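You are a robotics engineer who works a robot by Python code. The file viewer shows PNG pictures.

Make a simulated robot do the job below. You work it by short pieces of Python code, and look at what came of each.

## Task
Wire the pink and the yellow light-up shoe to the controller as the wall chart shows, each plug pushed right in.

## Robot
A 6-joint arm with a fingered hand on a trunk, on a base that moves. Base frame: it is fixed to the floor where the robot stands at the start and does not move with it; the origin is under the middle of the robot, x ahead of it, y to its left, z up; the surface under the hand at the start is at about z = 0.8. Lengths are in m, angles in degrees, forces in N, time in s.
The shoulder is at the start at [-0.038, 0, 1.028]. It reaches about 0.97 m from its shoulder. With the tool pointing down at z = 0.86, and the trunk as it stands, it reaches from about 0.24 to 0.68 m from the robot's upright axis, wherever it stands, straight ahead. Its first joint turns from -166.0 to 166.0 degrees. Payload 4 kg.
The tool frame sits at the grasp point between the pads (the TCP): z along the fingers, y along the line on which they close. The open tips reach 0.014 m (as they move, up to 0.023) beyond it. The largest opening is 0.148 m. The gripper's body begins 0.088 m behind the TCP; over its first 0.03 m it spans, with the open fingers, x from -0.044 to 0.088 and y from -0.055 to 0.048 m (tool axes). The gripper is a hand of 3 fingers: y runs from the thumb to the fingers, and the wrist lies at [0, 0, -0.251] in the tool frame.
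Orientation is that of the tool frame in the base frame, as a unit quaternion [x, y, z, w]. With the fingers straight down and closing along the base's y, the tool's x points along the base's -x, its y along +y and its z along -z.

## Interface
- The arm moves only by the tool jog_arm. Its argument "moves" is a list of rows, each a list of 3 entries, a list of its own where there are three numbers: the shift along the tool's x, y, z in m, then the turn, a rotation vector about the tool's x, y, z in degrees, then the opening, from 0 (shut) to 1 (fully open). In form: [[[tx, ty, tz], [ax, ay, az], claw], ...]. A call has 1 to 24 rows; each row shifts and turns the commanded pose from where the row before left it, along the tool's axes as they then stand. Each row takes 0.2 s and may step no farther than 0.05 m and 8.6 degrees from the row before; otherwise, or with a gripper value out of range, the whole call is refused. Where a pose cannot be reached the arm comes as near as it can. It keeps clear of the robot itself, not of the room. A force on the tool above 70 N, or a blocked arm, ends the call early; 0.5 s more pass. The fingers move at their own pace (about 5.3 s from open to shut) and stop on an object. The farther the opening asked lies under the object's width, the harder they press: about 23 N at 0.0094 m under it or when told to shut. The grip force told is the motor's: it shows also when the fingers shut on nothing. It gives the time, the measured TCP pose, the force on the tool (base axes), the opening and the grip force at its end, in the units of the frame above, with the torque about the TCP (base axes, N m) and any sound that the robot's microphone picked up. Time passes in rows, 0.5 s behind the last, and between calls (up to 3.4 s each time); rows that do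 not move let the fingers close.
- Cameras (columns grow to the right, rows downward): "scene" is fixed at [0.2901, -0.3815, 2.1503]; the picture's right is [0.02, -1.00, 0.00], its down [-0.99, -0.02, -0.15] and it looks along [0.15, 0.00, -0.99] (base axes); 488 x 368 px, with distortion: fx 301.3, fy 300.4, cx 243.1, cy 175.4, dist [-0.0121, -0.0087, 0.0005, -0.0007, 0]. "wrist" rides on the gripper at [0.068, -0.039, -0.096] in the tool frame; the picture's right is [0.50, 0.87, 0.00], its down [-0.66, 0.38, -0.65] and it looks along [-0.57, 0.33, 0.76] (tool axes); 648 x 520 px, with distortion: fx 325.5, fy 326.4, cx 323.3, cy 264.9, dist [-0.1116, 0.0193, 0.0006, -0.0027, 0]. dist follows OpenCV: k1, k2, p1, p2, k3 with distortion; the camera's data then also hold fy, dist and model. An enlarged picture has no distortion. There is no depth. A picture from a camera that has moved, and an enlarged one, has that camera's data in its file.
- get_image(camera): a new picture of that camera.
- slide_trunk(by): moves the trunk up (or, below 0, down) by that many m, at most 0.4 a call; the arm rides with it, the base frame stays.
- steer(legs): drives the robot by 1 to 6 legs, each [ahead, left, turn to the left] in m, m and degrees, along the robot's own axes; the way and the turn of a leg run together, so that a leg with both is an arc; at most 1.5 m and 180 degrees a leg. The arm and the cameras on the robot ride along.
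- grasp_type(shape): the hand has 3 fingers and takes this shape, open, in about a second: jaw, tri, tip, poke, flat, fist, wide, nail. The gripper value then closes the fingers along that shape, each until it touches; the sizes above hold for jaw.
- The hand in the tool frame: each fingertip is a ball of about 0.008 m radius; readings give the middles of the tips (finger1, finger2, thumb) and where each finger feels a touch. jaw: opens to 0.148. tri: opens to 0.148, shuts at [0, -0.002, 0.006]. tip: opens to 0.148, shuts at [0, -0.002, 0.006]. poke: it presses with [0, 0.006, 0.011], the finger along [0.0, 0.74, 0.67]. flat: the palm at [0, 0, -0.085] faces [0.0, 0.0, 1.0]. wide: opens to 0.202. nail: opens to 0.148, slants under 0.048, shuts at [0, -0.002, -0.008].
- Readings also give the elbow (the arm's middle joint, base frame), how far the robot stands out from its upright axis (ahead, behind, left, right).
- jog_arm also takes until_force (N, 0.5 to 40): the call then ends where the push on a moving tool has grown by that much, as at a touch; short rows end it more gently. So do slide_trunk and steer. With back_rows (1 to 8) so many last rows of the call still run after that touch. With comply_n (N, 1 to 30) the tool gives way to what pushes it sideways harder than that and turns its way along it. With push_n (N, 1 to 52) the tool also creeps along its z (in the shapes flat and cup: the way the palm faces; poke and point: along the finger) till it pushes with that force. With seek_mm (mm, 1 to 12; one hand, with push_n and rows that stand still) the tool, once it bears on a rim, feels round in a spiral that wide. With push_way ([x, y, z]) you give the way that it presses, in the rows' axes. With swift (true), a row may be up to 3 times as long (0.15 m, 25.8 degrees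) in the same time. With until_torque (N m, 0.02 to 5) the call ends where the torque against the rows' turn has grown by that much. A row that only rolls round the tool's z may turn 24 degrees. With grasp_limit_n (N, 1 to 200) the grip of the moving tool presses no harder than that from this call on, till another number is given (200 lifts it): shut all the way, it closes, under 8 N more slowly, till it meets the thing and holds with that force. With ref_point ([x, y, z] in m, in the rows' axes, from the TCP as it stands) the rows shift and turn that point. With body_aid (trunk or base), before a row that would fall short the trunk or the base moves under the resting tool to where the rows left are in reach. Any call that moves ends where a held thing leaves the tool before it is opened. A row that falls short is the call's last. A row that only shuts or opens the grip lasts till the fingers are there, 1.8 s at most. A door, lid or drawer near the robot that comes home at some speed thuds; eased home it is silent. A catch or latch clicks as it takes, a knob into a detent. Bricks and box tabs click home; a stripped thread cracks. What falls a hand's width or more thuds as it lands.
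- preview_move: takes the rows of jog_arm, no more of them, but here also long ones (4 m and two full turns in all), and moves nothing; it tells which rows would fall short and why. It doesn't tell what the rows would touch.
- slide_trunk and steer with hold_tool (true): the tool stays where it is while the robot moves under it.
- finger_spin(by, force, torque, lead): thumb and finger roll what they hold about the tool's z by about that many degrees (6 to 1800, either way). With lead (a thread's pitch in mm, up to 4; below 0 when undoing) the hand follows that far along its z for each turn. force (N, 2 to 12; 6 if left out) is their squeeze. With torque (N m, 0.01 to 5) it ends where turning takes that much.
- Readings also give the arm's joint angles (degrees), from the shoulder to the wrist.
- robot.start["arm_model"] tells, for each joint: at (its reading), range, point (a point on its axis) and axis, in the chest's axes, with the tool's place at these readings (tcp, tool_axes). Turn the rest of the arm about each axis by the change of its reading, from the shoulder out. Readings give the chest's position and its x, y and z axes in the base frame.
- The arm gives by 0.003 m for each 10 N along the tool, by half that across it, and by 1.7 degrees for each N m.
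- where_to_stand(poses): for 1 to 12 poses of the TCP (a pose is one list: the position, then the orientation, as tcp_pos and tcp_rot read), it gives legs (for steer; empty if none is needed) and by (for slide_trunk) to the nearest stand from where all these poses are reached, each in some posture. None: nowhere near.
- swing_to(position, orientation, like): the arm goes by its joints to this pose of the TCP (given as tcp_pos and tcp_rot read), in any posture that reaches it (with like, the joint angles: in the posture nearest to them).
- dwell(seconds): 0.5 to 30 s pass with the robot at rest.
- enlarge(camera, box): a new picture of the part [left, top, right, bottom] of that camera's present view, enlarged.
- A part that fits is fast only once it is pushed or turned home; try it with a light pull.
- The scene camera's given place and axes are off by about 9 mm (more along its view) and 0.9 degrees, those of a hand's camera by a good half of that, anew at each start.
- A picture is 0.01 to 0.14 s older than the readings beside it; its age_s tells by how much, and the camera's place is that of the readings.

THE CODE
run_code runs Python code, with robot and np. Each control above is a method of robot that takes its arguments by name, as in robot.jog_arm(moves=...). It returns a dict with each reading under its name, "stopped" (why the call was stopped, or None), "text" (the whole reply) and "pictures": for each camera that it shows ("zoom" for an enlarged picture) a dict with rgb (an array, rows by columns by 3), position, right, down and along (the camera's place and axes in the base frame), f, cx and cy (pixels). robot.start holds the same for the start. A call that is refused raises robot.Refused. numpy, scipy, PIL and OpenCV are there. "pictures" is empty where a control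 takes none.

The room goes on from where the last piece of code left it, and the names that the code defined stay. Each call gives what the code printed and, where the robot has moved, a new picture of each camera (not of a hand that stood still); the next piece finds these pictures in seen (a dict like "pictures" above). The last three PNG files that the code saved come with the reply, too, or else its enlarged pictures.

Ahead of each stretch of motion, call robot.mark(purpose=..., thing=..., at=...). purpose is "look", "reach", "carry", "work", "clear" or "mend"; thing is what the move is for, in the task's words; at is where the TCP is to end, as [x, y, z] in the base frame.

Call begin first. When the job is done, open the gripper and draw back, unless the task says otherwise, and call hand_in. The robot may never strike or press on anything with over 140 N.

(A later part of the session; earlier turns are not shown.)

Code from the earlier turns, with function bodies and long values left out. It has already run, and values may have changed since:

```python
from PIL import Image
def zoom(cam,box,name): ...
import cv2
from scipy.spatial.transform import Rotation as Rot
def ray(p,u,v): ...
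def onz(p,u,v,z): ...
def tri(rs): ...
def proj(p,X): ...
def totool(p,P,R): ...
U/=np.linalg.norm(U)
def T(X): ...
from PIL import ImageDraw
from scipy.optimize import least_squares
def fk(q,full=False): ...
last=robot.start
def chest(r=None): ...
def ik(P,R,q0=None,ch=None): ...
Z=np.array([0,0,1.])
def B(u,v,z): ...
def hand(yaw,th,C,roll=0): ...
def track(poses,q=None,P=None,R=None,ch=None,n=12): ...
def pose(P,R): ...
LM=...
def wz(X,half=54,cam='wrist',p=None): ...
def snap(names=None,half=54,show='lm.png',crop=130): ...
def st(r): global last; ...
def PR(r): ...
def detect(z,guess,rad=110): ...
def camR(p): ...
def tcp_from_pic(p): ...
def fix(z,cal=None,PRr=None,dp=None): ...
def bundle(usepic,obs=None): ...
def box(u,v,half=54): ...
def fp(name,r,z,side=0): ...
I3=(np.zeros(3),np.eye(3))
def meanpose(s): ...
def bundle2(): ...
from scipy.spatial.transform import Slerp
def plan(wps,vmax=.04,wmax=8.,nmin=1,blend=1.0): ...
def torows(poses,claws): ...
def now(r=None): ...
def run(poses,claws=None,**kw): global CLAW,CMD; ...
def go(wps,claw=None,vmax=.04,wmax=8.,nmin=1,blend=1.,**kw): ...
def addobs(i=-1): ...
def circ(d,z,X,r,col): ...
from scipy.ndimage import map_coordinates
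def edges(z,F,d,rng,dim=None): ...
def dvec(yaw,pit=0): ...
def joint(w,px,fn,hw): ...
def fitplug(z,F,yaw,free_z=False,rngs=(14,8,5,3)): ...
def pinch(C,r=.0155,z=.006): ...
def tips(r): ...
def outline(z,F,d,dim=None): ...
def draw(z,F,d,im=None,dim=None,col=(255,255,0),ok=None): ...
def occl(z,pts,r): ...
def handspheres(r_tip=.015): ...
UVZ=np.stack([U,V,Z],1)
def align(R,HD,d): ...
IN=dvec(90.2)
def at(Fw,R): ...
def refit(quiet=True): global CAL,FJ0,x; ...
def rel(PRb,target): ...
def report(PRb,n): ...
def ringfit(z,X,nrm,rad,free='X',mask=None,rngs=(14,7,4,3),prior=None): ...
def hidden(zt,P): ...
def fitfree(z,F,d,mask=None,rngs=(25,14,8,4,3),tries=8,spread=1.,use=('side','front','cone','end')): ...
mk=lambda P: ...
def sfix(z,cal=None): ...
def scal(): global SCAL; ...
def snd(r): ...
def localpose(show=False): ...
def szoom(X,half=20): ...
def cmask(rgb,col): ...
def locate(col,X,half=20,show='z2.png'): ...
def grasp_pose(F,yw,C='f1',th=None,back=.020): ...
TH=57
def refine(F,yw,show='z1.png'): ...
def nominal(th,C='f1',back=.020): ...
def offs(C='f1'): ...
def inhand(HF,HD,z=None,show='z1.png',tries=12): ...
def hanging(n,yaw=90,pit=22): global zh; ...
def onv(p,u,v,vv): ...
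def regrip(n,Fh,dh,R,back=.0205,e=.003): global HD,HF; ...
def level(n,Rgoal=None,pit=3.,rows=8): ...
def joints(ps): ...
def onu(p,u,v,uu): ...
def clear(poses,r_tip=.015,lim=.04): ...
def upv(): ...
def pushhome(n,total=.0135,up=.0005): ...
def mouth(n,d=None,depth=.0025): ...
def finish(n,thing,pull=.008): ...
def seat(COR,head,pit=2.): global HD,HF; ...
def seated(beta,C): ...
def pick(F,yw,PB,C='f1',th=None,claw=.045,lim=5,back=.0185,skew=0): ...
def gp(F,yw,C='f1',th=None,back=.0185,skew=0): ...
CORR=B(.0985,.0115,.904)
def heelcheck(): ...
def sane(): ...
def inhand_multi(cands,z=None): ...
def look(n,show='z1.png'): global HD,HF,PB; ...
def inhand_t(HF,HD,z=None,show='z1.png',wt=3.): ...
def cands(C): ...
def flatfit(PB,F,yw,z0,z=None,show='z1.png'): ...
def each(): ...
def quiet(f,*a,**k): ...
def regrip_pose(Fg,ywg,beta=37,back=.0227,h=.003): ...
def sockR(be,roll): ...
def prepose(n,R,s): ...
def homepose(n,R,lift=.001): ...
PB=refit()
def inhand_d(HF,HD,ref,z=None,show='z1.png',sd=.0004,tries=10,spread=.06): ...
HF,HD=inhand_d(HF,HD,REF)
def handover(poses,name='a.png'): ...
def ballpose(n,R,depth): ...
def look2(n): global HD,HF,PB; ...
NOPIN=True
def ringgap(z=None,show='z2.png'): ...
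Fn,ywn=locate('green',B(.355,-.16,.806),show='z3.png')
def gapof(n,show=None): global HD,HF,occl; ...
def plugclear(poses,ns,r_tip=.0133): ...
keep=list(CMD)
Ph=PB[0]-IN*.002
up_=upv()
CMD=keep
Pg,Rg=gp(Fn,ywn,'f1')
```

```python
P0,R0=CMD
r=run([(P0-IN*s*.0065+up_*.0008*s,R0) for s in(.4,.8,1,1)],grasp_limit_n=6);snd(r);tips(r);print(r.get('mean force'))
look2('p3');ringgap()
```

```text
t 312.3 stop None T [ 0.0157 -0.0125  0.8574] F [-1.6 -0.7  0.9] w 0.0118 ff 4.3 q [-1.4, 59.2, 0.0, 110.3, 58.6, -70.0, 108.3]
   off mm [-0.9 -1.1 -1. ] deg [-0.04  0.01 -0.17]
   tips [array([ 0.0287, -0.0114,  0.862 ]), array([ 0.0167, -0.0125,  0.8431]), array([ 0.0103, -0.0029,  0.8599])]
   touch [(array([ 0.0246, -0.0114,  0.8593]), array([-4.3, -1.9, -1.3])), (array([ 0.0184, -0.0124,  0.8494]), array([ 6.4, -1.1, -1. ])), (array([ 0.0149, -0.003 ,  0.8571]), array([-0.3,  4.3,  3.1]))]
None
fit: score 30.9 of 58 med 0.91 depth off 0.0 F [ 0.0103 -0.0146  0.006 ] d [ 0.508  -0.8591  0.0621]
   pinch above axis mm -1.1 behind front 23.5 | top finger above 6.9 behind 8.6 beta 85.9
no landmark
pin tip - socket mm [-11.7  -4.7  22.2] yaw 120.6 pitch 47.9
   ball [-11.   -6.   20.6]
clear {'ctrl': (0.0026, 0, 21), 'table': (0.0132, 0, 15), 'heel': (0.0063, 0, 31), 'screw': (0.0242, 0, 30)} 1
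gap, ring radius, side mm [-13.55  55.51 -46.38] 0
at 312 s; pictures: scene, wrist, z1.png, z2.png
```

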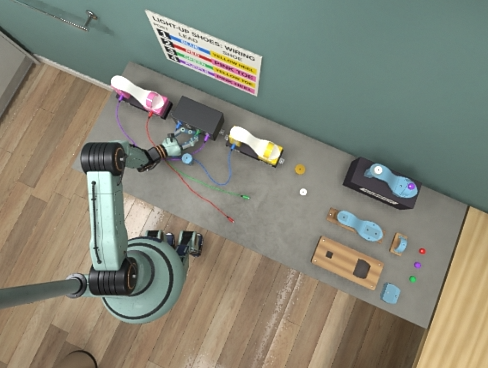

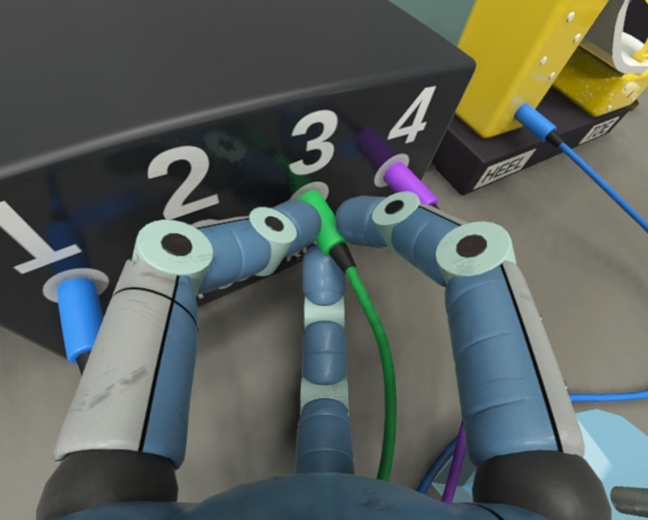

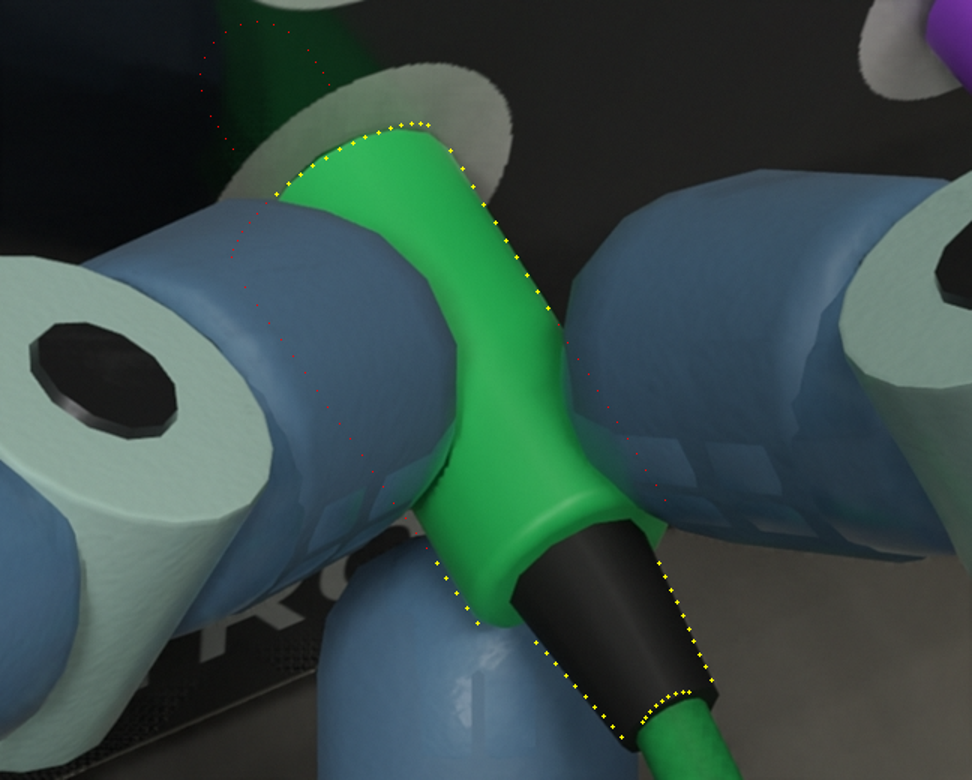

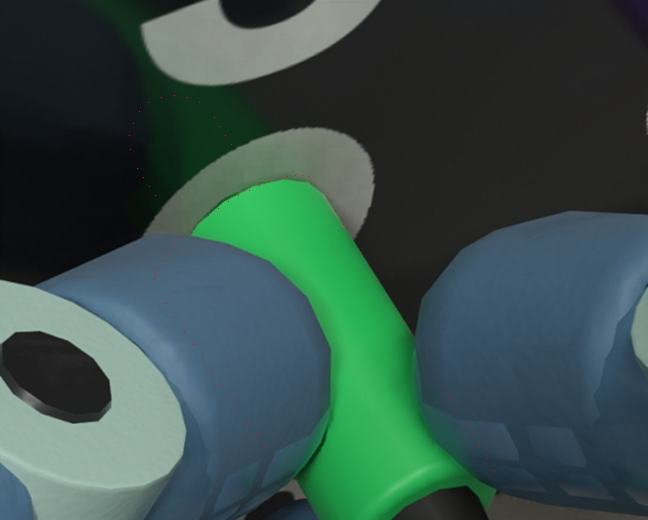

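```python
P0,R0=CMD
r=run([(P0-IN*s*.0025,R0) for s in(.6,1,1)]);snd(r);tips(r)
PB=now()
def gapof(n,show='z2.png'):
    global HF,HD,NOPIN
    keep=(HF,HD,NOPIN);NOPIN=True;f=PB[1].T@(LM[n]-IN*.0006-PB[0]);d=PB[1].T@IN
    w=fix(robot.get_image(camera='wrist')['pictures']['wrist'],PRr=I3);u_,v_=proj(w,f-d*.012)[0];z=box(u_,v_,64);zt=fix(z,PRr=I3);view=f-zt['position'];view/=np.linalg.norm(view);y=np.zeros(3)
    for rng in(25,14,8,5,4,3):
        e,nn,ok,K=edges(zt,f+y,d,rng);ok&=~occl(zt,outline(zt,f+y,d)[0],last)&(K!='pin')&(K!='tip')
        y=least_squares(lambda y:np.r_[((proj(zt,outline(zt,f+y,d)[0])-e)*nn).sum(1)[ok],np.full(9,y@view/.001*rng/5)],y,x_scale=1e-3,loss='soft_l1',f_scale=rng/5,max_nfev=15).x
    try:
        HF,HD=f+y,d;print(n,'shift',((PB[1]@y)@UVZ*1000).round(1),end=' ');ringgap(z,show)
    finally:HF,HD,NOPIN=keep
    return f+y,d
HF,HD=gapof('p3')
```

```text
t 313.1 stop None T [ 0.0161 -0.0141  0.8569] F [-1.2  2.3  1.5] w 0.0108 ff 6.0 q [-1.6, 59.2, 0.0, 110.6, 58.6, -70.3, 108.6]
   off mm [-1.   0.1 -2.3] deg [ 0.07 -0.   -0.11]
   tips [array([ 0.0285, -0.0131,  0.8626]), array([ 0.016 , -0.0133,  0.8414]), array([ 0.0099, -0.004 ,  0.8593])]
   touch [(array([ 0.0243, -0.0119,  0.8586]), array([-5.5, -2.3,  0. ])), (array([ 0.0175, -0.013 ,  0.8476]), array([ 6.2, -1.3, -0.9])), (array([ 0.0155, -0.0038,  0.8555]), array([-0.7,  5.3,  4.2]))]
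p3 shift [-0.5  0.5 -0.5] gap, ring radius, side mm [ 0.36 10.09  0.48] 29
at 313 s; pictures: scene, wrist, z2.png
```

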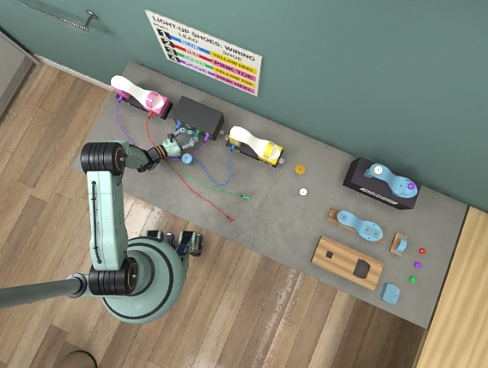

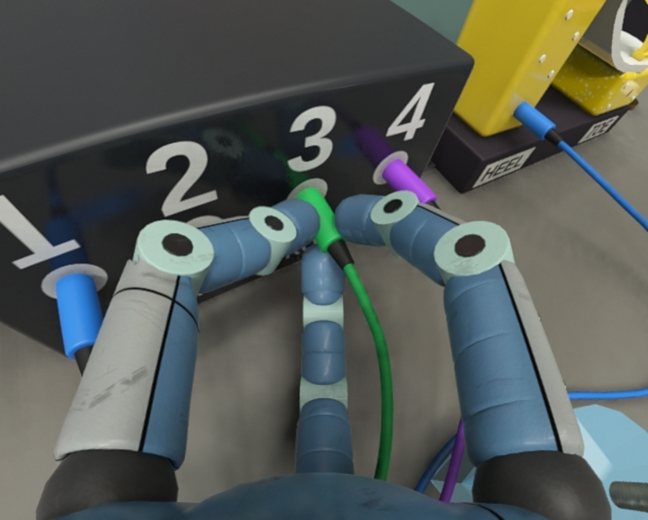

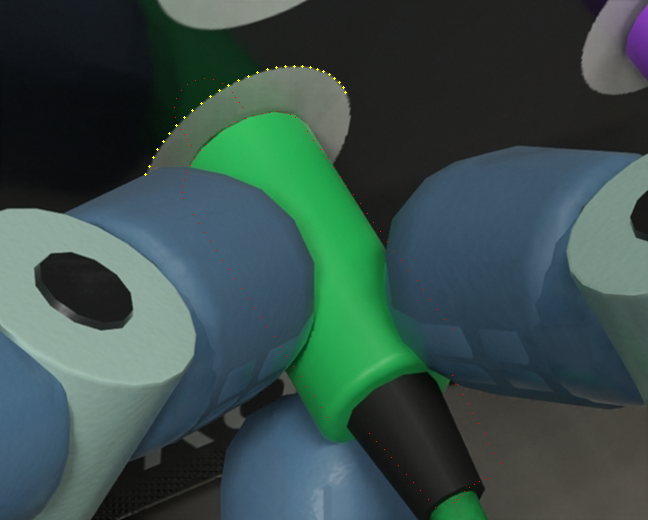

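```python
Ph=CMD[0]+IN*.0005;w1=up_*.011+Z*.003-IN*.001
wp=[(Ph+w1,sockR(40,-53)),(Ph+w1-U*.008+Z*.025-IN*.004,sockR(44,-45)),(Ph+w1-U*.006+Z*.06-IN*.012,sockR(45,-45))]
ps=plan(wp,vmax=.009,wmax=4);o=clear(ps,.018);pc=plugclear(ps,['p1','p3','p4'],.018);print(pc)
if joints(ps) and o['heel'][0]>.004 and pc[0]>6:
    robot.mark(purpose='clear',thing='green plug in controller port 3',at=list(map(float,ps[-1][0])))
    run([tuple(CMD),(Ph,CMD[1])],.125);r=run(ps);snd(r);PB=now();gapof('p3');heelcheck()
    CC='f1';NOPIN=False
    Fn,ywn=locate('green',Fn,show='z3.png');Pg,Rg=gp(Fn,ywn,'f1')
    sl=Slerp([0,1],Rot.from_matrix([CMD[1],Rg]))
    wps=[(B(.06,-.06,.99),sl(.2).as_matrix()),(B(.26,-.15,.95),sl(.8).as_matrix()),(Pg+.05*Z,Rg),(Pg+.012*Z,Rg)]
    ps=plan(wps,vmax=.035,wmax=7.5);clear(ps,.0195);print(joints(ps))
```

```text
clear {'ctrl': (0.0006, 3, 21), 'table': (0.014, 0, 15), 'heel': (0.0057, 0, 31), 'screw': (0.0233, 0, 30)} 13
[np.float64(13.5), np.float64(2.0), np.float64(23.7)]
joints min [ -2.  42. 111.  59. -70. 107.] max [ -2.  59. 117.  69. -52. 112.] end [ -2.  42. 117.  69. -52. 107.] step 3.0 err 0.0
t 314.1 stop None T [ 0.0156 -0.0153  0.8564] F [0.7 0.3 0.5] w 0.0189 ff 0.1 q [-1.6, 59.2, 0.0, 110.7, 58.8, -70.2, 108.6]
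   off mm [-1.3 -2.  -2.6] deg [-0.13  0.01 -0.29]
t 317.2 stop None T [ 0.001  -0.0266  0.9238] F [-0.5 -0.2 -0.2] w 0.0192 ff 0.0 q [-1.7, 41.4, 0.0, 116.9, 68.9, -51.9, 107.5]
   off mm [ 0.5 -1.  -2.2] deg [-0.18  0.22  0.08]
p3 shift [-0.9  2.2  0.9] gap, ring radius, side mm [ 0.04 13.64 -3.43] 10
heel top [ 0.0346 -0.1234  0.877 ] 0.0224
plug [ 0.3461 -0.1651  0.806   9.6932] 0.24 65
clear {'ctrl': (0.0299, 0, 18), 'table': (0.0089, 16, 12)} 17
joints min [ -2.  28. 117.  70. -53.  56.] max [ 30.  54. 128.  83. -46. 106.] end [ 30.  54. 118.  75. -53.  58.] step 7.0 err 0.0
True
at 317 s; pictures: scene, wrist, z2.png, z3.png
```

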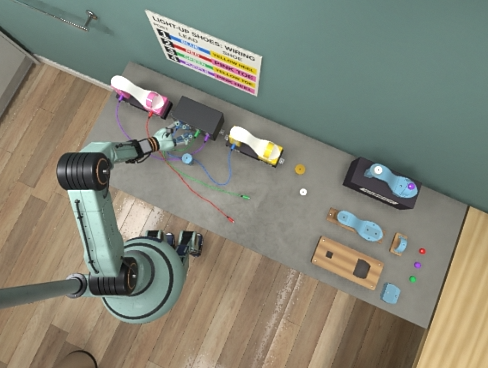

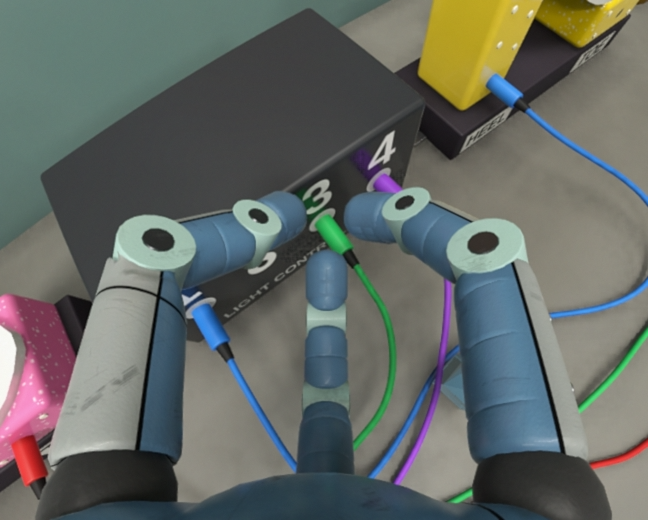

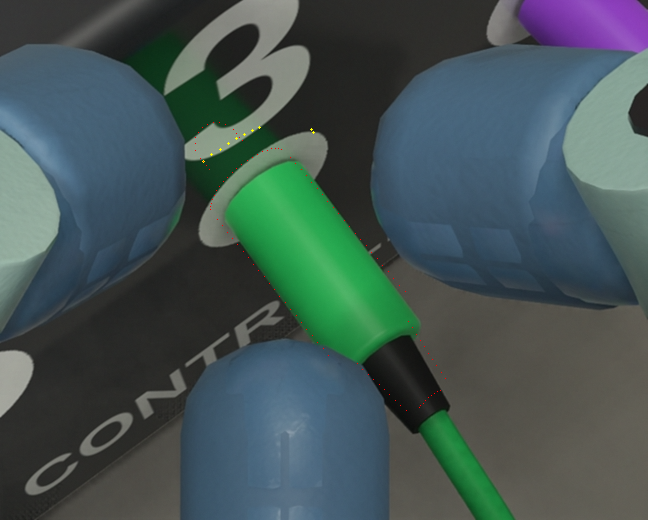

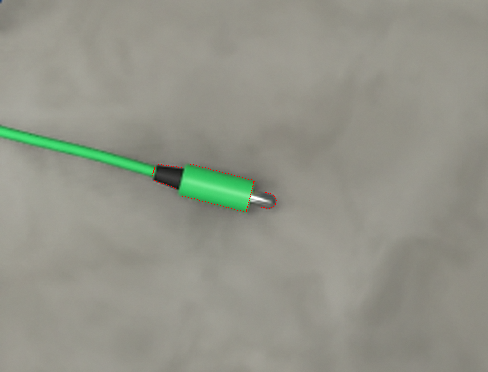

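```python
robot.mark(purpose='reach',thing='free plug of the green lead',at=list(map(float,Pg)))
r=run(ps,.155);print(r['fingertips'])
Fn,ywn,PB=refine(Fn,ywn)
Image.fromarray(szoom(B(.12,-.12,.82),75)['rgb']).resize((976,736)).save('z2.png')
```

```text
t 320.9 stop None T [ 0.3257 -0.1696  0.8279] F [ 0.8 -0.4  0.2] w 0.0233 ff 0.1 q [30.0, 54.5, 0.0, 117.7, 75.0, -53.4, 57.7]
   off mm [-0.7 -1.6 -2.8] deg [-0.14  0.05 -0.16]
[[0.0159, 0.0107, 0.0062], [-0.0163, 0.0099, 0.0062], [0.0002, -0.0191, 0.0052]]
refined [ 0.3475 -0.1639  0.8045  9.8394] score 45.0 of 61
at 321 s; pictures: scene, wrist, z1.png, z2.png
```

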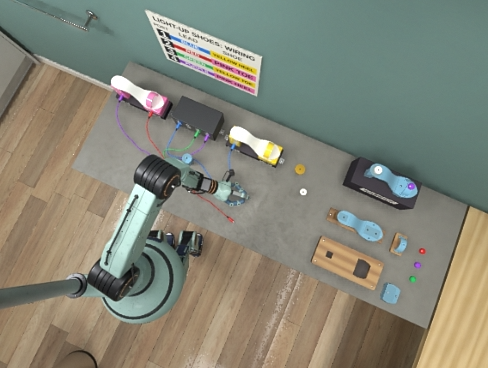

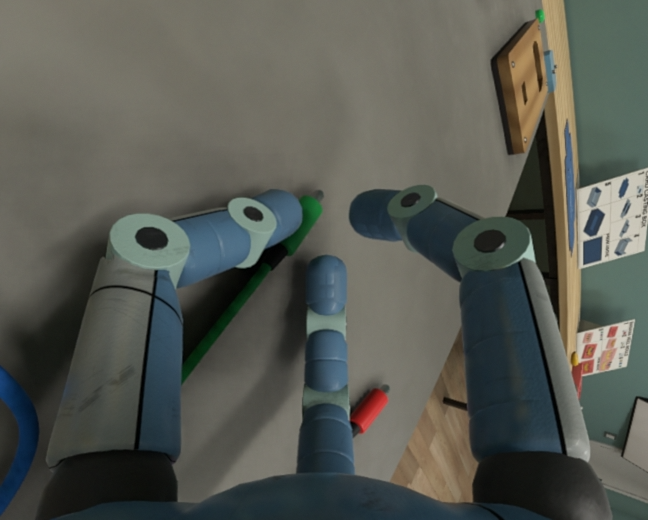

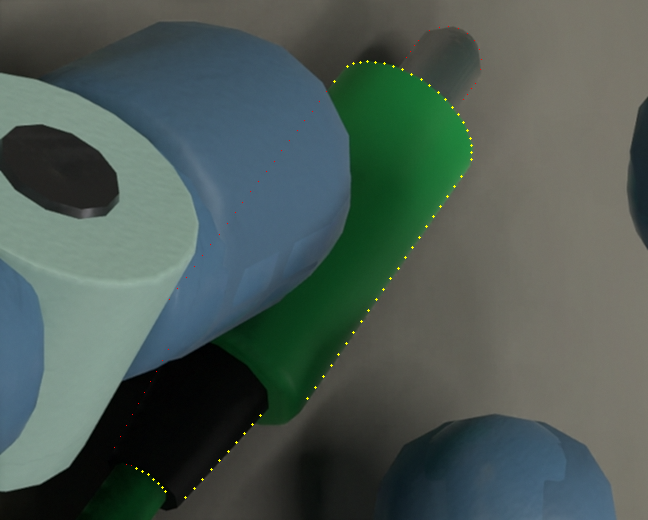

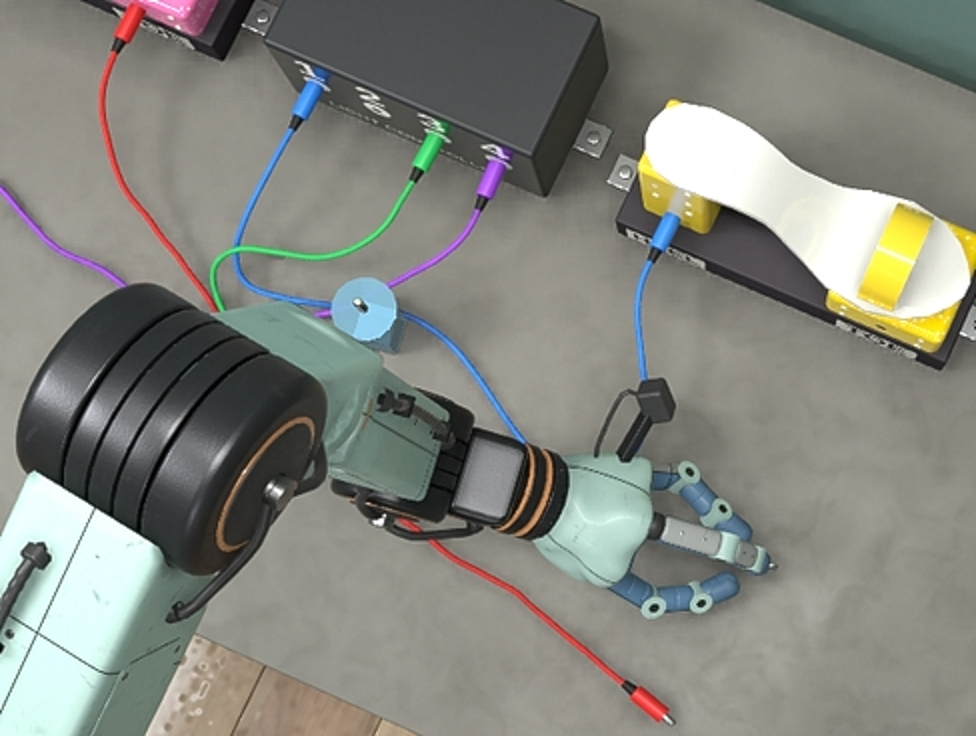

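```python
HF,HD=pick(Fn,ywn,PB)
z=box(320,228,62);HF,HD=inhand(HF,HD,z);offs(CC);sane();print(last['touch'])
```

```text
t 322.7 stop stopped in row 6: the force on the tool changed by as much as was asked; the commanded pose now lies on the row's line, as far along as the tool got T [ 0.3281 -0.1677  0.8185] F [-0.3 -0.8  1.4] w 0.0178 ff 0.0 q [30.3, 55.9, 0.0, 116.5, 74.6, -53.4, 57.9]
   off mm [-0.6 -1.7  2.5] deg [-0.28  0.15 -0.34]
t 325.4 stop None T [ 0.3277 -0.1662  0.8171] F [0.5 0.6 4.1] w 0.0109 ff 4.8 q [30.3, 56.3, 0.0, 116.6, 73.7, -53.6, 58.7]
   off mm [-0.3  0.7 -1.5] deg [ 0.18 -0.13  0.38]
   tips [array([ 0.3326, -0.1664,  0.8187]), array([ 0.3311, -0.1789,  0.8093]), array([ 0.3265, -0.1559,  0.8084])]
   touch [(array([ 0.3318, -0.1645,  0.812 ]), array([-4.1, -4.6,  3.3])), (array([ 0.3296, -0.1724,  0.8075]), array([ 1.9, -6.7,  0.7])), (array([ 0.3292, -0.1589,  0.8044]), array([-3.6,  1.9,  3.9]))]
[[0.0039, 0.0029, 0.0027], [-0.0107, 0.0085, 0.0048], [0.0001, -0.0124, 0.0049]]
in hand: score 35.8 of 63 med 0.13 shift mm [ 0.2  0.5 -0.2] turn 2.1 F [0.0009 0.0011 0.0232] d [0.4731 0.2403 0.8476]
   pinch above axis mm 3.9 behind front 19.2 | top finger above 13.8 behind 15.5 beta 32.0
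   touch radii [7.5 5.6 8.3]
[[-0.0002, -0.0017, 0.006], [-0.0088, 0.0018, 0.0055], [-0.0035, -0.0105, 0.0088]]
at 325 s; pictures: scene, wrist, z1.png
```

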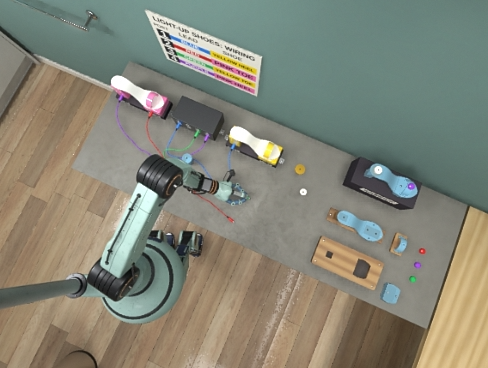

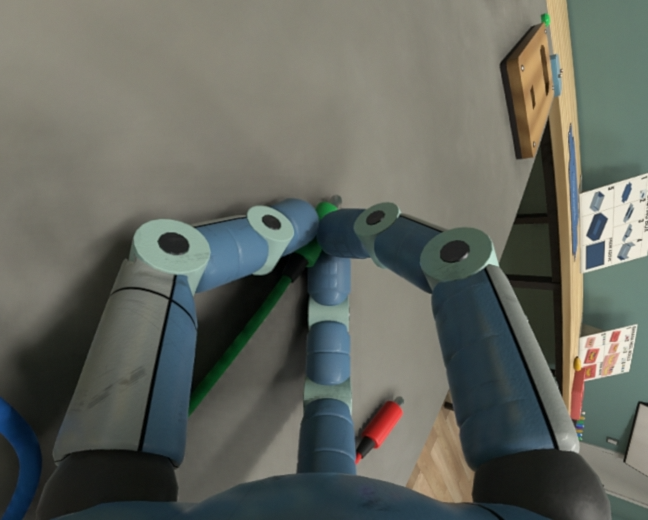

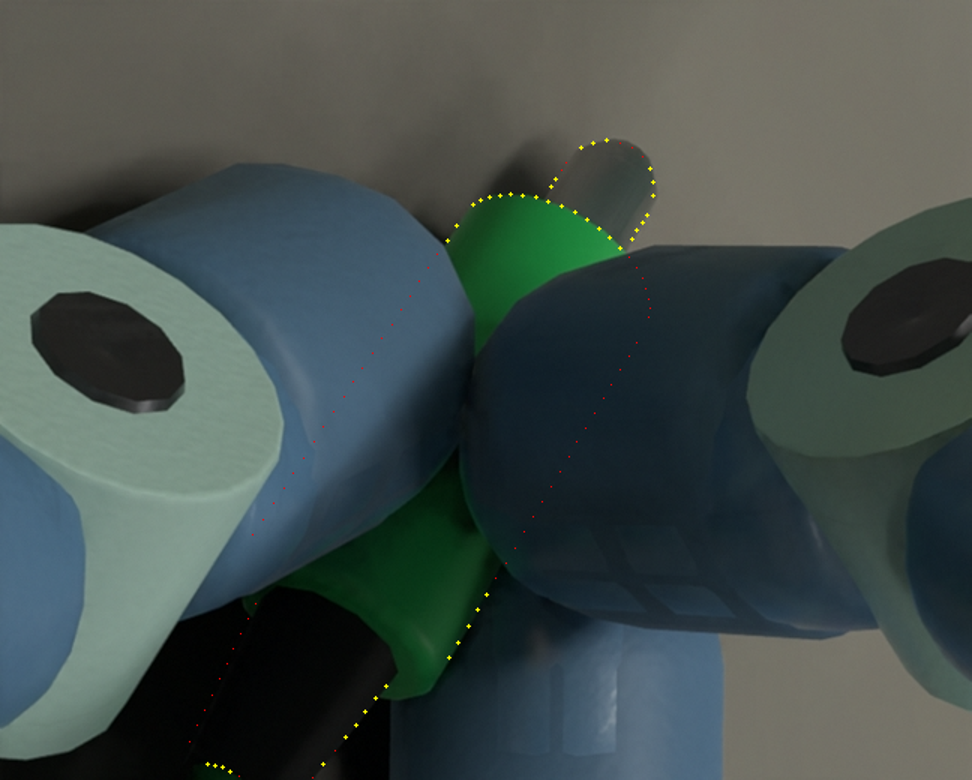

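```python
P0,R0=CMD
robot.mark(purpose='carry',thing='free plug of the green lead',at=list(map(float,CORR+Z*.03)))
r=go([(P0+Z*.025,R0)],vmax=.008);tips(r);print(r['fingertips'])
z=box(320,228,64);HF,HD=inhand(HF,HD,z);offs(CC);sane()
Rc=align(hand(125,TH,'f1'),HD,dvec(125,2))
wps=[(B(.335,-.165,.87),hand(45,TH,'f1')),(B(.24,-.13,.91),hand(105,TH,'f1')),at(CORR+dvec(125)*(-.02)+Z*.028,Rc),at(CORR+dvec(125)*.018+Z*.02,Rc)]
ps=plan(wps,vmax=.018,wmax=5);clear(ps,.0133);print(joints(ps),plugclear(ps,['yH','p4']))
```

```text
t 327.0 stop None T [ 0.3293 -0.1675  0.8392] F [ 0.   0.  -0.5] w 0.0115 ff 2.5 q [30.6, 52.5, 0.0, 118.7, 74.7, -53.0, 56.6]
   off mm [ 2.1 -0.8 -1.7] deg [-0.14  0.12  0.01]
   tips [array([ 0.3371, -0.1657,  0.8449]), array([ 0.3332, -0.1794,  0.8315]), array([ 0.3298, -0.1564,  0.8301])]
   touch [None, (array([ 0.3315, -0.1736,  0.8297]), array([ 1.4, -6.1,  0.4])), (array([ 0.33  , -0.1629,  0.8276]), array([-5.5,  4.3,  0.6]))]
[[0.0077, 0.0039, 0.0034], [-0.0114, 0.0077, 0.0055], [-0.0004, -0.0128, 0.0068]]
in hand: score 39.4 of 58 med 0.29 shift mm [-1.4 -1.   1.3] turn 4.2 F [-0.0005  0.0015  0.024 ] d [0.4715 0.3109 0.8253]
   pinch above axis mm 4.6 behind front 18.6 | top finger above 18.5 behind 12.4 beta 34.3
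   touch radii [6.5 5.5]
clear {'ctrl': (0.0152, 33, 18), 'yheel': (0.0191, 33, 15), 'table': (0.0241, 0, 12), 'ysole': (0.0121, 33, 15)} 34
joints min [ 30.  40. 111. -72. -66.  57.] max [ 62.  52. 139.  73. -51.  86.] end [ 43.  43. 111. -71. -51.  86.] step 8.0 err 0.0
True [np.float64(61.2), np.float64(61.4)]
at 327 s; pictures: scene, wrist, z1.png
```

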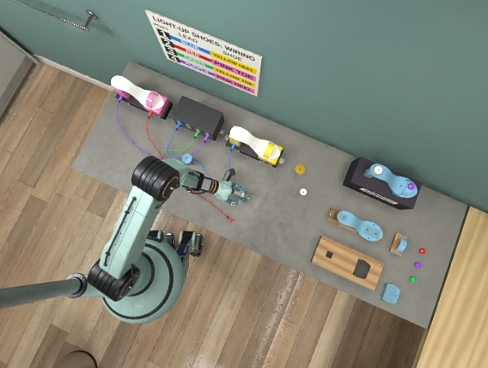

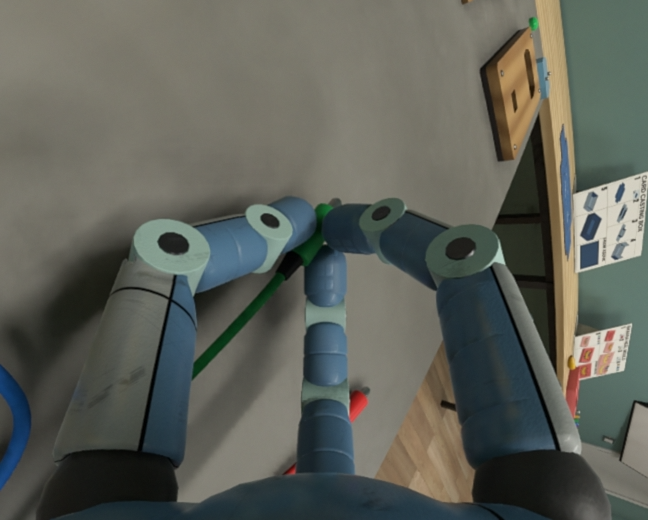

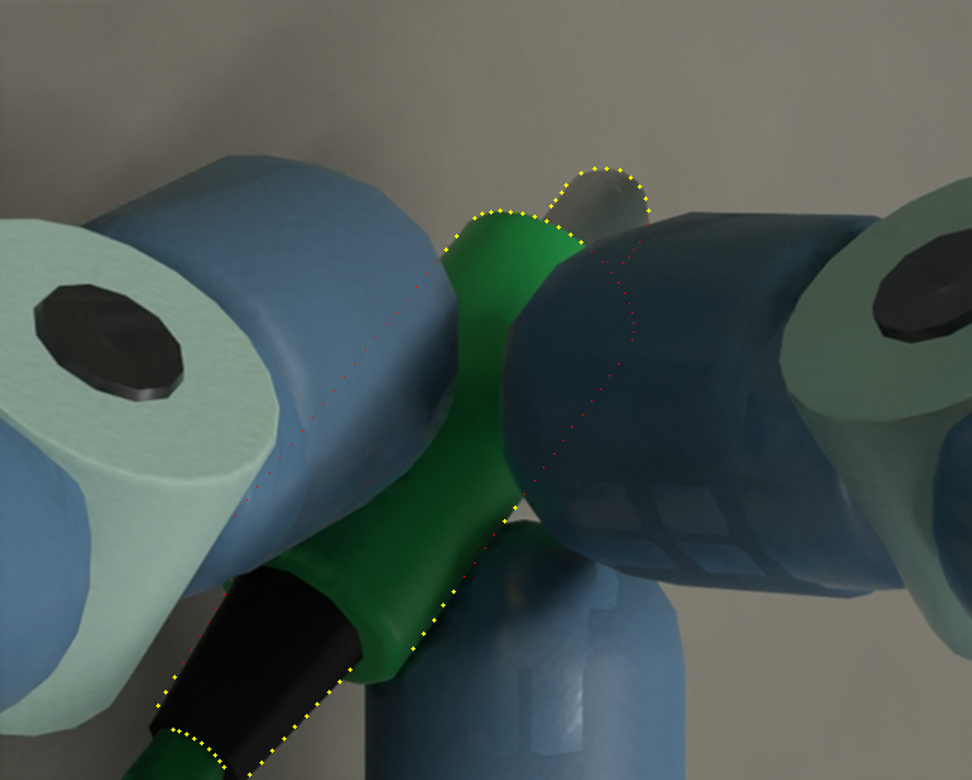

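```python
r=run(ps);tips(r);print(r['fingertips'])
z=box(320,228,64);HF,HD=inhand(HF,HD,z);offs(CC);sane();PB=localpose();print(T(PB[0]+PB[1]@HF),(PB[1]@HD)@UVZ);heelcheck()
Image.fromarray(szoom(B(.12,-.12,.82),75)['rgb']).resize((976,736)).save('z2.png')
```

```text
t 332.3 stop None T [ 0.2005 -0.0932  0.9205] F [0.9 0.4 0.7] w 0.0105 ff 3.2 q [57.2, 40.9, 0.0, 127.6, -61.5, -57.1, 71.2]
   off mm [-0.2  1.1 -1. ] deg [ 0.14 -0.23 -0.41]
t 334.7 stop None T [0.1009 0.0083 0.9378] F [-0.9  0.3  0.2] w 0.0105 ff 3.2 q [43.3, 43.0, 0.0, 110.9, -71.1, -51.6, 85.8]
   off mm [ 1.2 -0.9  0.7] deg [ 0.29 -0.1  -0.24]
   tips [array([0.0949, 0.0133, 0.9414]), array([0.1095, 0.017 , 0.9284]), array([0.0905, 0.0034, 0.9279])]
   touch [None, (array([0.1041, 0.0124, 0.9268]), array([ 2.2, -6.9,  0.5])), (array([0.0948, 0.0058, 0.9256]), array([-4.4,  3.1,  0.7]))]
[[0.0071, 0.0026, 0.0042], [-0.012, 0.0075, 0.0062], [-0.0004, -0.0128, 0.0068]]
in hand: score 40.9 of 55 med 0.22 shift mm [ 0.6 -0.2 -0.2] turn 1.1 F [0.0005 0.0011 0.0237] d [0.4884 0.3039 0.818 ]
   pinch above axis mm 3.6 behind front 18.4 | top finger above 16.5 behind 12.2 beta 35.1
   touch radii [5.6 6.5]
[0.0893 0.0251 0.9253] [-0.5814  0.812   0.0511]
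heel top [ 0.0346 -0.1234  0.877 ] 0.0224
at 335 s; pictures: scene, wrist, z1.png, z2.png
```

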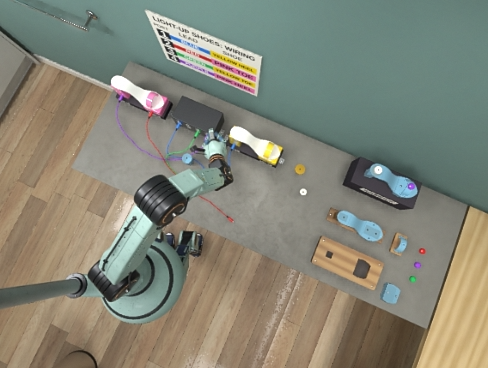

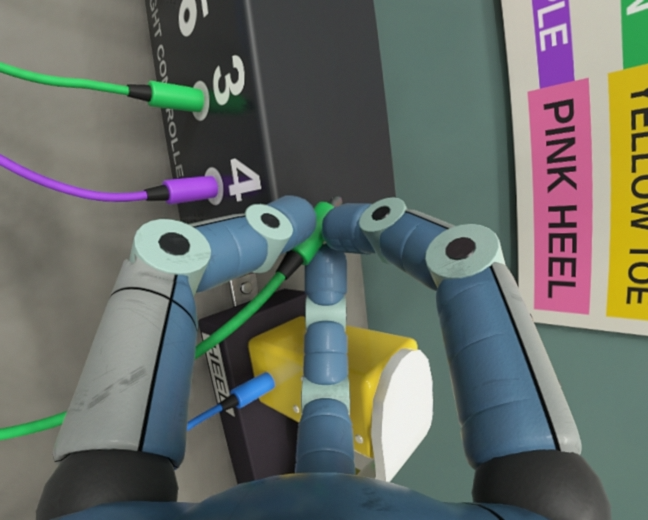

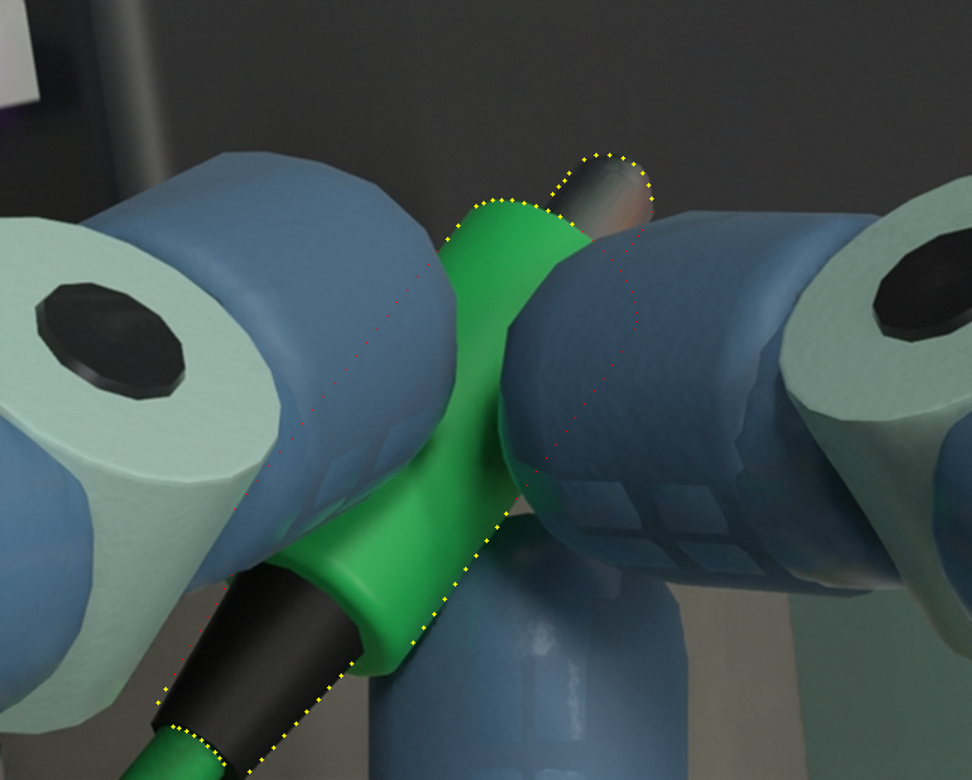

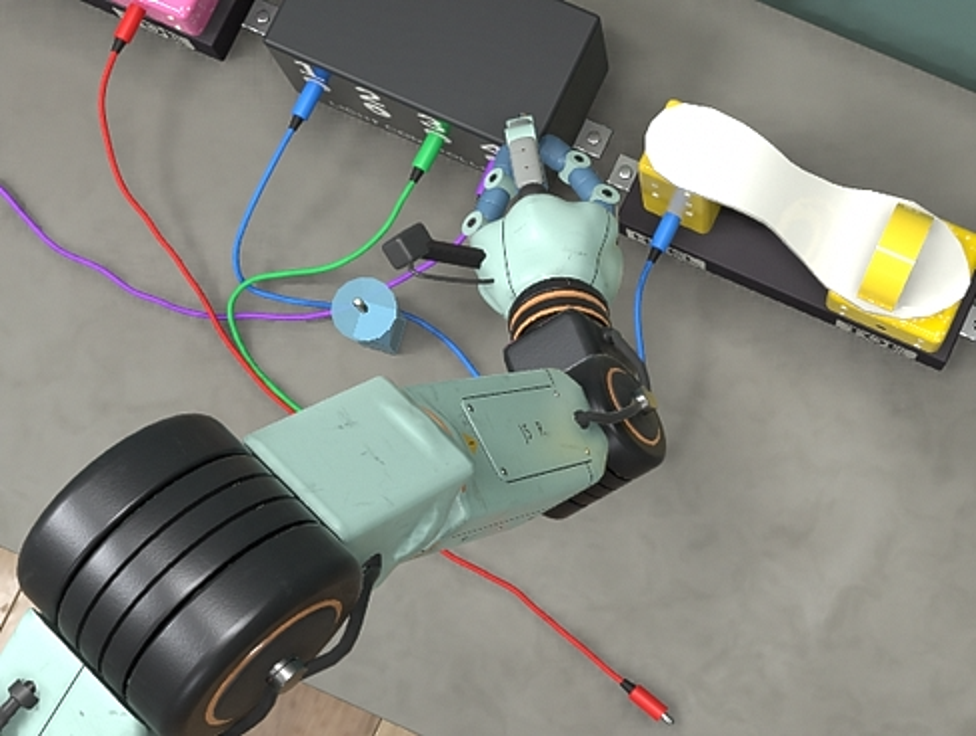

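```python
clear([(PB[0]-Z*.022,PB[1])],.017)
r=seat(CORR,125)
z=box(325,224,64);HF,HD=inhand_multi(cands(CC)[1::3]+cands(CC)[3:6:2],z);sane();offs(CC);PB=localpose();each();print(T(PB[0]+PB[1]@HF),(PB[1]@HD)@UVZ)
```

```text
clear {'ctrl': (0.0028, 0, 18), 'yheel': (0.0177, 0, 14), 'ysole': (0.0255, 0, 15)} 1
t 336.6 stop stopped in row 7: the force on the tool changed by as much as was asked; the commanded pose now lies on the row's line, as far along as the tool got T [0.0977 0.0091 0.922 ] F [0.4 0.8 2.9] w 0.0104 ff 4.2 q [42.7, 44.6, 0.0, 110.4, -69.8, -50.8, 85.0]
   off mm [ 0.3 -1.   4. ] deg [ 0.17  0.07 -0.16]
   tips [array([0.0942, 0.0148, 0.9253]), array([0.1067, 0.0178, 0.9139]), array([0.0883, 0.0042, 0.9124])]
   touch [None, (array([0.1022, 0.0145, 0.9128]), array([ 1.9, -5.3,  0.6])), (array([0.0932, 0.0076, 0.9125]), array([-3. ,  5.2, -0.2]))]
t 338.7 stop None T [0.1    0.0093 0.9156] F [ 0.  -1.1  3.5] w 0.0171 ff 0.1 q [42.7, 45.5, 0.0, 110.1, -69.3, -51.0, 84.3]
   off mm [1.5 0.2 0.2] deg [0.05 0.01 0.01]
   tips [array([0.0944, 0.0157, 0.9238]), array([0.1112, 0.0182, 0.9069]), array([0.0886, 0.0019, 0.9055])]
   touch [(array([0.0927, 0.018 , 0.9161]), array([-4.2, -2.5,  6.6])), None, None]
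t 340.5 stop None T [0.0994 0.0106 0.9162] F [-0.6 -0.2  0.5] w 0.0115 ff 2.8 q [42.7, 45.5, 0.0, 110.0, -69.3, -51.0, 84.3]
   off mm [-0.9  0.7  0.1] deg [-0.02  0.04 -0.04]
   tips [array([0.0916, 0.0198, 0.9245]), array([0.1068, 0.0178, 0.9079]), array([0.0887, 0.0058, 0.9072])]
   touch [(array([0.0922, 0.0192, 0.9178]), array([-5.3, -2.9,  2.9])), (array([0.1035, 0.0142, 0.9095]), array([ 3.1, -3.7, -1.7])), (array([0.0944, 0.0092, 0.9095]), array([-1.9,  6.5, -1.8]))]
[[0.0123, 0.007, 0.0055], [-0.0103, 0.0068, 0.0057], [0.0005, -0.012, 0.0069]] -0.0067443424624871184
in hand: score 49.3 of 70 med 0.28 shift mm [2.7 2.5 4.6] turn 3.7 F [0.008  0.0059 0.0248] d [0.4552 0.2591 0.8519]
   pinch above axis mm -3.4 behind front 23.8 | top finger above 13.8 behind 14.2 beta 31.6
in hand: score 45.4 of 70 med 0.43 shift mm [-0.1 -0.  -0. ] turn 0.6 F [0.008  0.0059 0.0247] d [0.4582 0.2589 0.8503]
   touch radii [7.2 5.3 5.4]
   pinch above axis mm -3.4 behind front 23.8 | top finger above 13.7 behind 14.1 beta 31.8
no landmark
   behind 14.1 radial 13.8 [0.0916 0.0198 0.9245]
   behind 24.3 radial 10.3 [0.1068 0.0178 0.9079]
   behind 23.2 radial 12.4 [0.0887 0.0058 0.9072]
[0.0844 0.0316 0.9104] [-0.5933  0.8047 -0.0224]
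at 341 s; pictures: scene, wrist, z1.png
```

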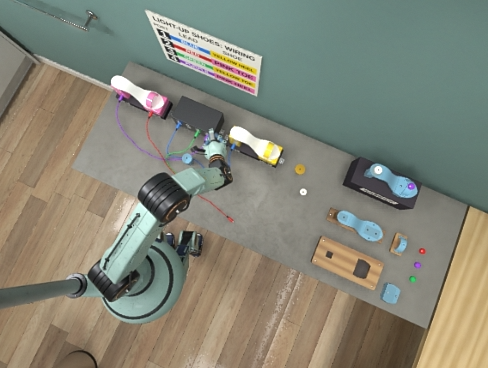

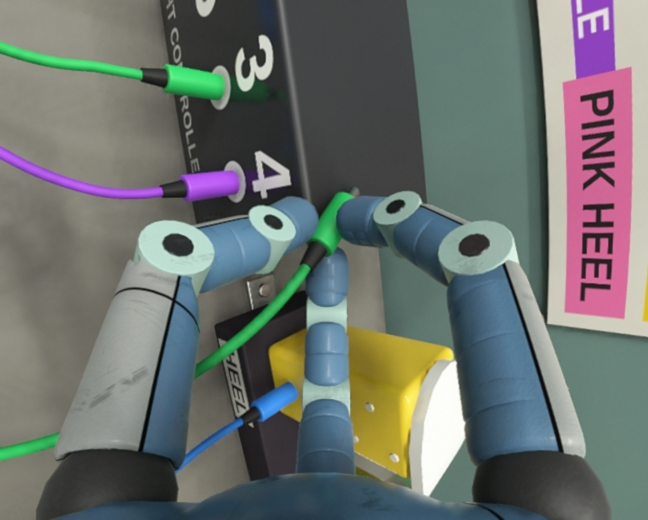

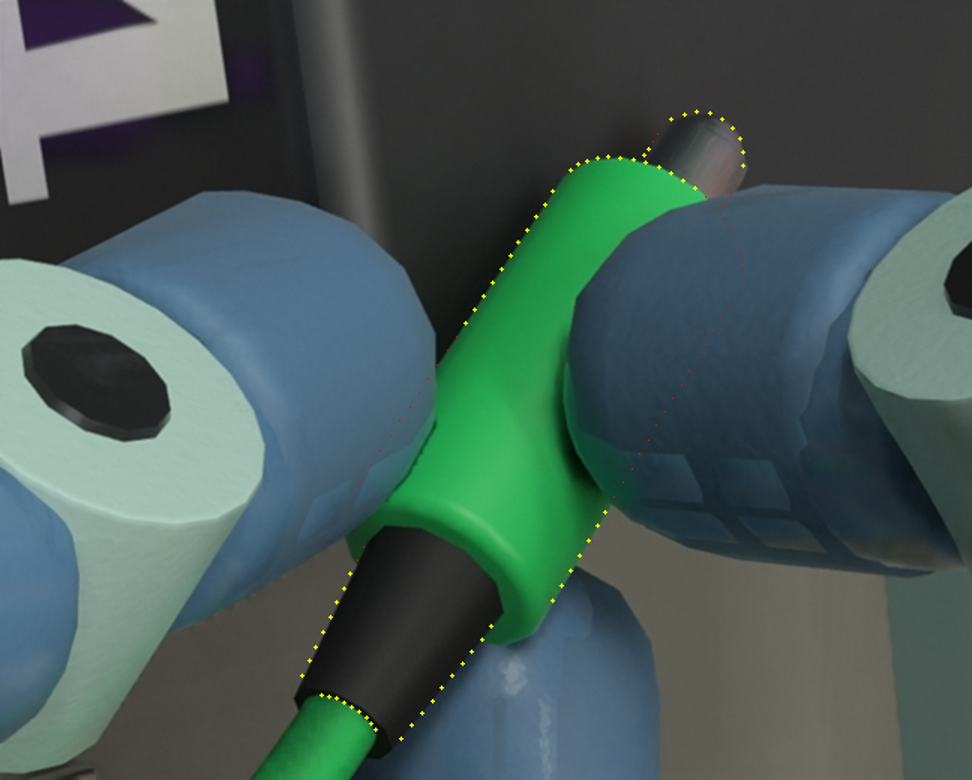

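```python
print(T(LM['yT']))
P0,R0=CMD;Ri=align(hand(90.2,60,'f1'),HD,dvec(90.2,2))
wps=[(P0+Z*.008-dvec(125)*.003,R0),(P0+Z*.012-dvec(115)*.03,R0),at(B(.18,-.075,.91),align(hand(108,59,'f1'),HD,dvec(108,2))),at(B(.325,-.04,.88),Ri),at(LM['yT']-IN*.018+Z*.002,Ri)]
ps=plan(wps,vmax=.016,wmax=5);o=clear(ps,.0133);pc=plugclear(ps,['yH','p4']);print(pc)
if joints(ps) and min(pc)>12:
    robot.mark(purpose='carry',thing='free plug of the green lead',at=list(map(float,ps[-1][0])))
    r=run(ps,.02,grasp_limit_n=5);tips(r);print(r['fingertips'])
    HF,HD=inhand(HF,HD,box(325,224,64));offs(CC);sane()
    snap(show=None);addobs();PB=refit();report(PB,'yT');each();heelcheck()
    Image.fromarray(szoom(B(.12,-.12,.82),75)['rgb']).resize((976,736)).save('z2.png')
```

```text
[0.3524 0.0126 0.8549]
clear {'ctrl': (0.0013, 0, 18), 'ybase': (0.0366, 24, 18), 'ytoe': (0.0239, 24, 0), 'yheel': (0.0203, 0, 14), 'ystrap': (0.0283, 24, 0), 'ysole': (0.024, 0, 15)} 25
[np.float64(52.1), np.float64(44.3)]
joints min [ 43.  42. 109. -70. -62.  66.] max [ 61.  56. 131. -44. -51.  84.] end [ 61.  56. 109. -45. -54.  74.] step 3.0 err 0.0
t 345.7 stop None T [ 0.3493 -0.0332  0.862 ] F [-0.7  0.1  0.7] w 0.0117 ff 4.8 q [61.0, 55.1, 0.0, 109.7, -44.7, -54.1, 74.1]
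   off mm [-0.2  0.4  0.4] deg [-0.16 -0.15 -0.13]
t 346.4 stop None T [ 0.3517 -0.0319  0.8622] F [0.5 0.3 0. ] w 0.0103 ff 5.0 q [60.9, 55.5, 0.0, 109.0, -44.8, -53.9, 74.3]
   off mm [ 0.3 -0.6  0.9] deg [-0.22 -0.17 -0.11]
   tips [array([ 0.3509, -0.0214,  0.8699]), array([ 0.3625, -0.033 ,  0.8529]), array([ 0.3413, -0.0306,  0.8539])]
   touch [(array([ 0.3518, -0.0215,  0.8635]), array([-5.3, -2.1,  3.2])), (array([ 0.3572, -0.0312,  0.8554]), array([ 5.3, -3.1,  0.3])), (array([ 0.3458, -0.0308,  0.8554]), array([-1.2,  4.5, -0.8]))]
[[0.0114, 0.0057, 0.0053], [-0.0122, 0.0055, 0.0038], [0.0002, -0.0119, 0.0053]]
in hand: score 46.9 of 65 med 0.26 shift mm [-0.  -0.8 -0.6] turn 5.7 F [0.0062 0.0049 0.025 ] d [0.3691 0.2537 0.8941]
   pinch above axis mm -3.9 behind front 24.9 | top finger above 13.2 behind 15.5 beta 26.5
   touch radii [6.7 5.5 6.5]
60 yT [ 8.1 13.2] [4.9 6.6]
cal [-1.7764  0.8301 -2.2625] [-0.3185 -0.3284 -0.0401] sd [0.282  0.1829 0.3984] [0.0436 0.0376 0.0466]
pin tip - socket mm [-0.2 -9.5 -0. ] yaw 87.8 pitch -3.4
   behind 15.5 radial 13.3 [ 0.3501 -0.0212  0.8697]
   behind 25.6 radial 11.5 [ 0.3617 -0.0328  0.8527]
   behind 24.1 radial 11.3 [ 0.3405 -0.0304  0.8536]
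heel top [ 0.0345 -0.1232  0.877 ] 0.0223
at 346 s; pictures: scene, wrist, z1.png, z2.png
```

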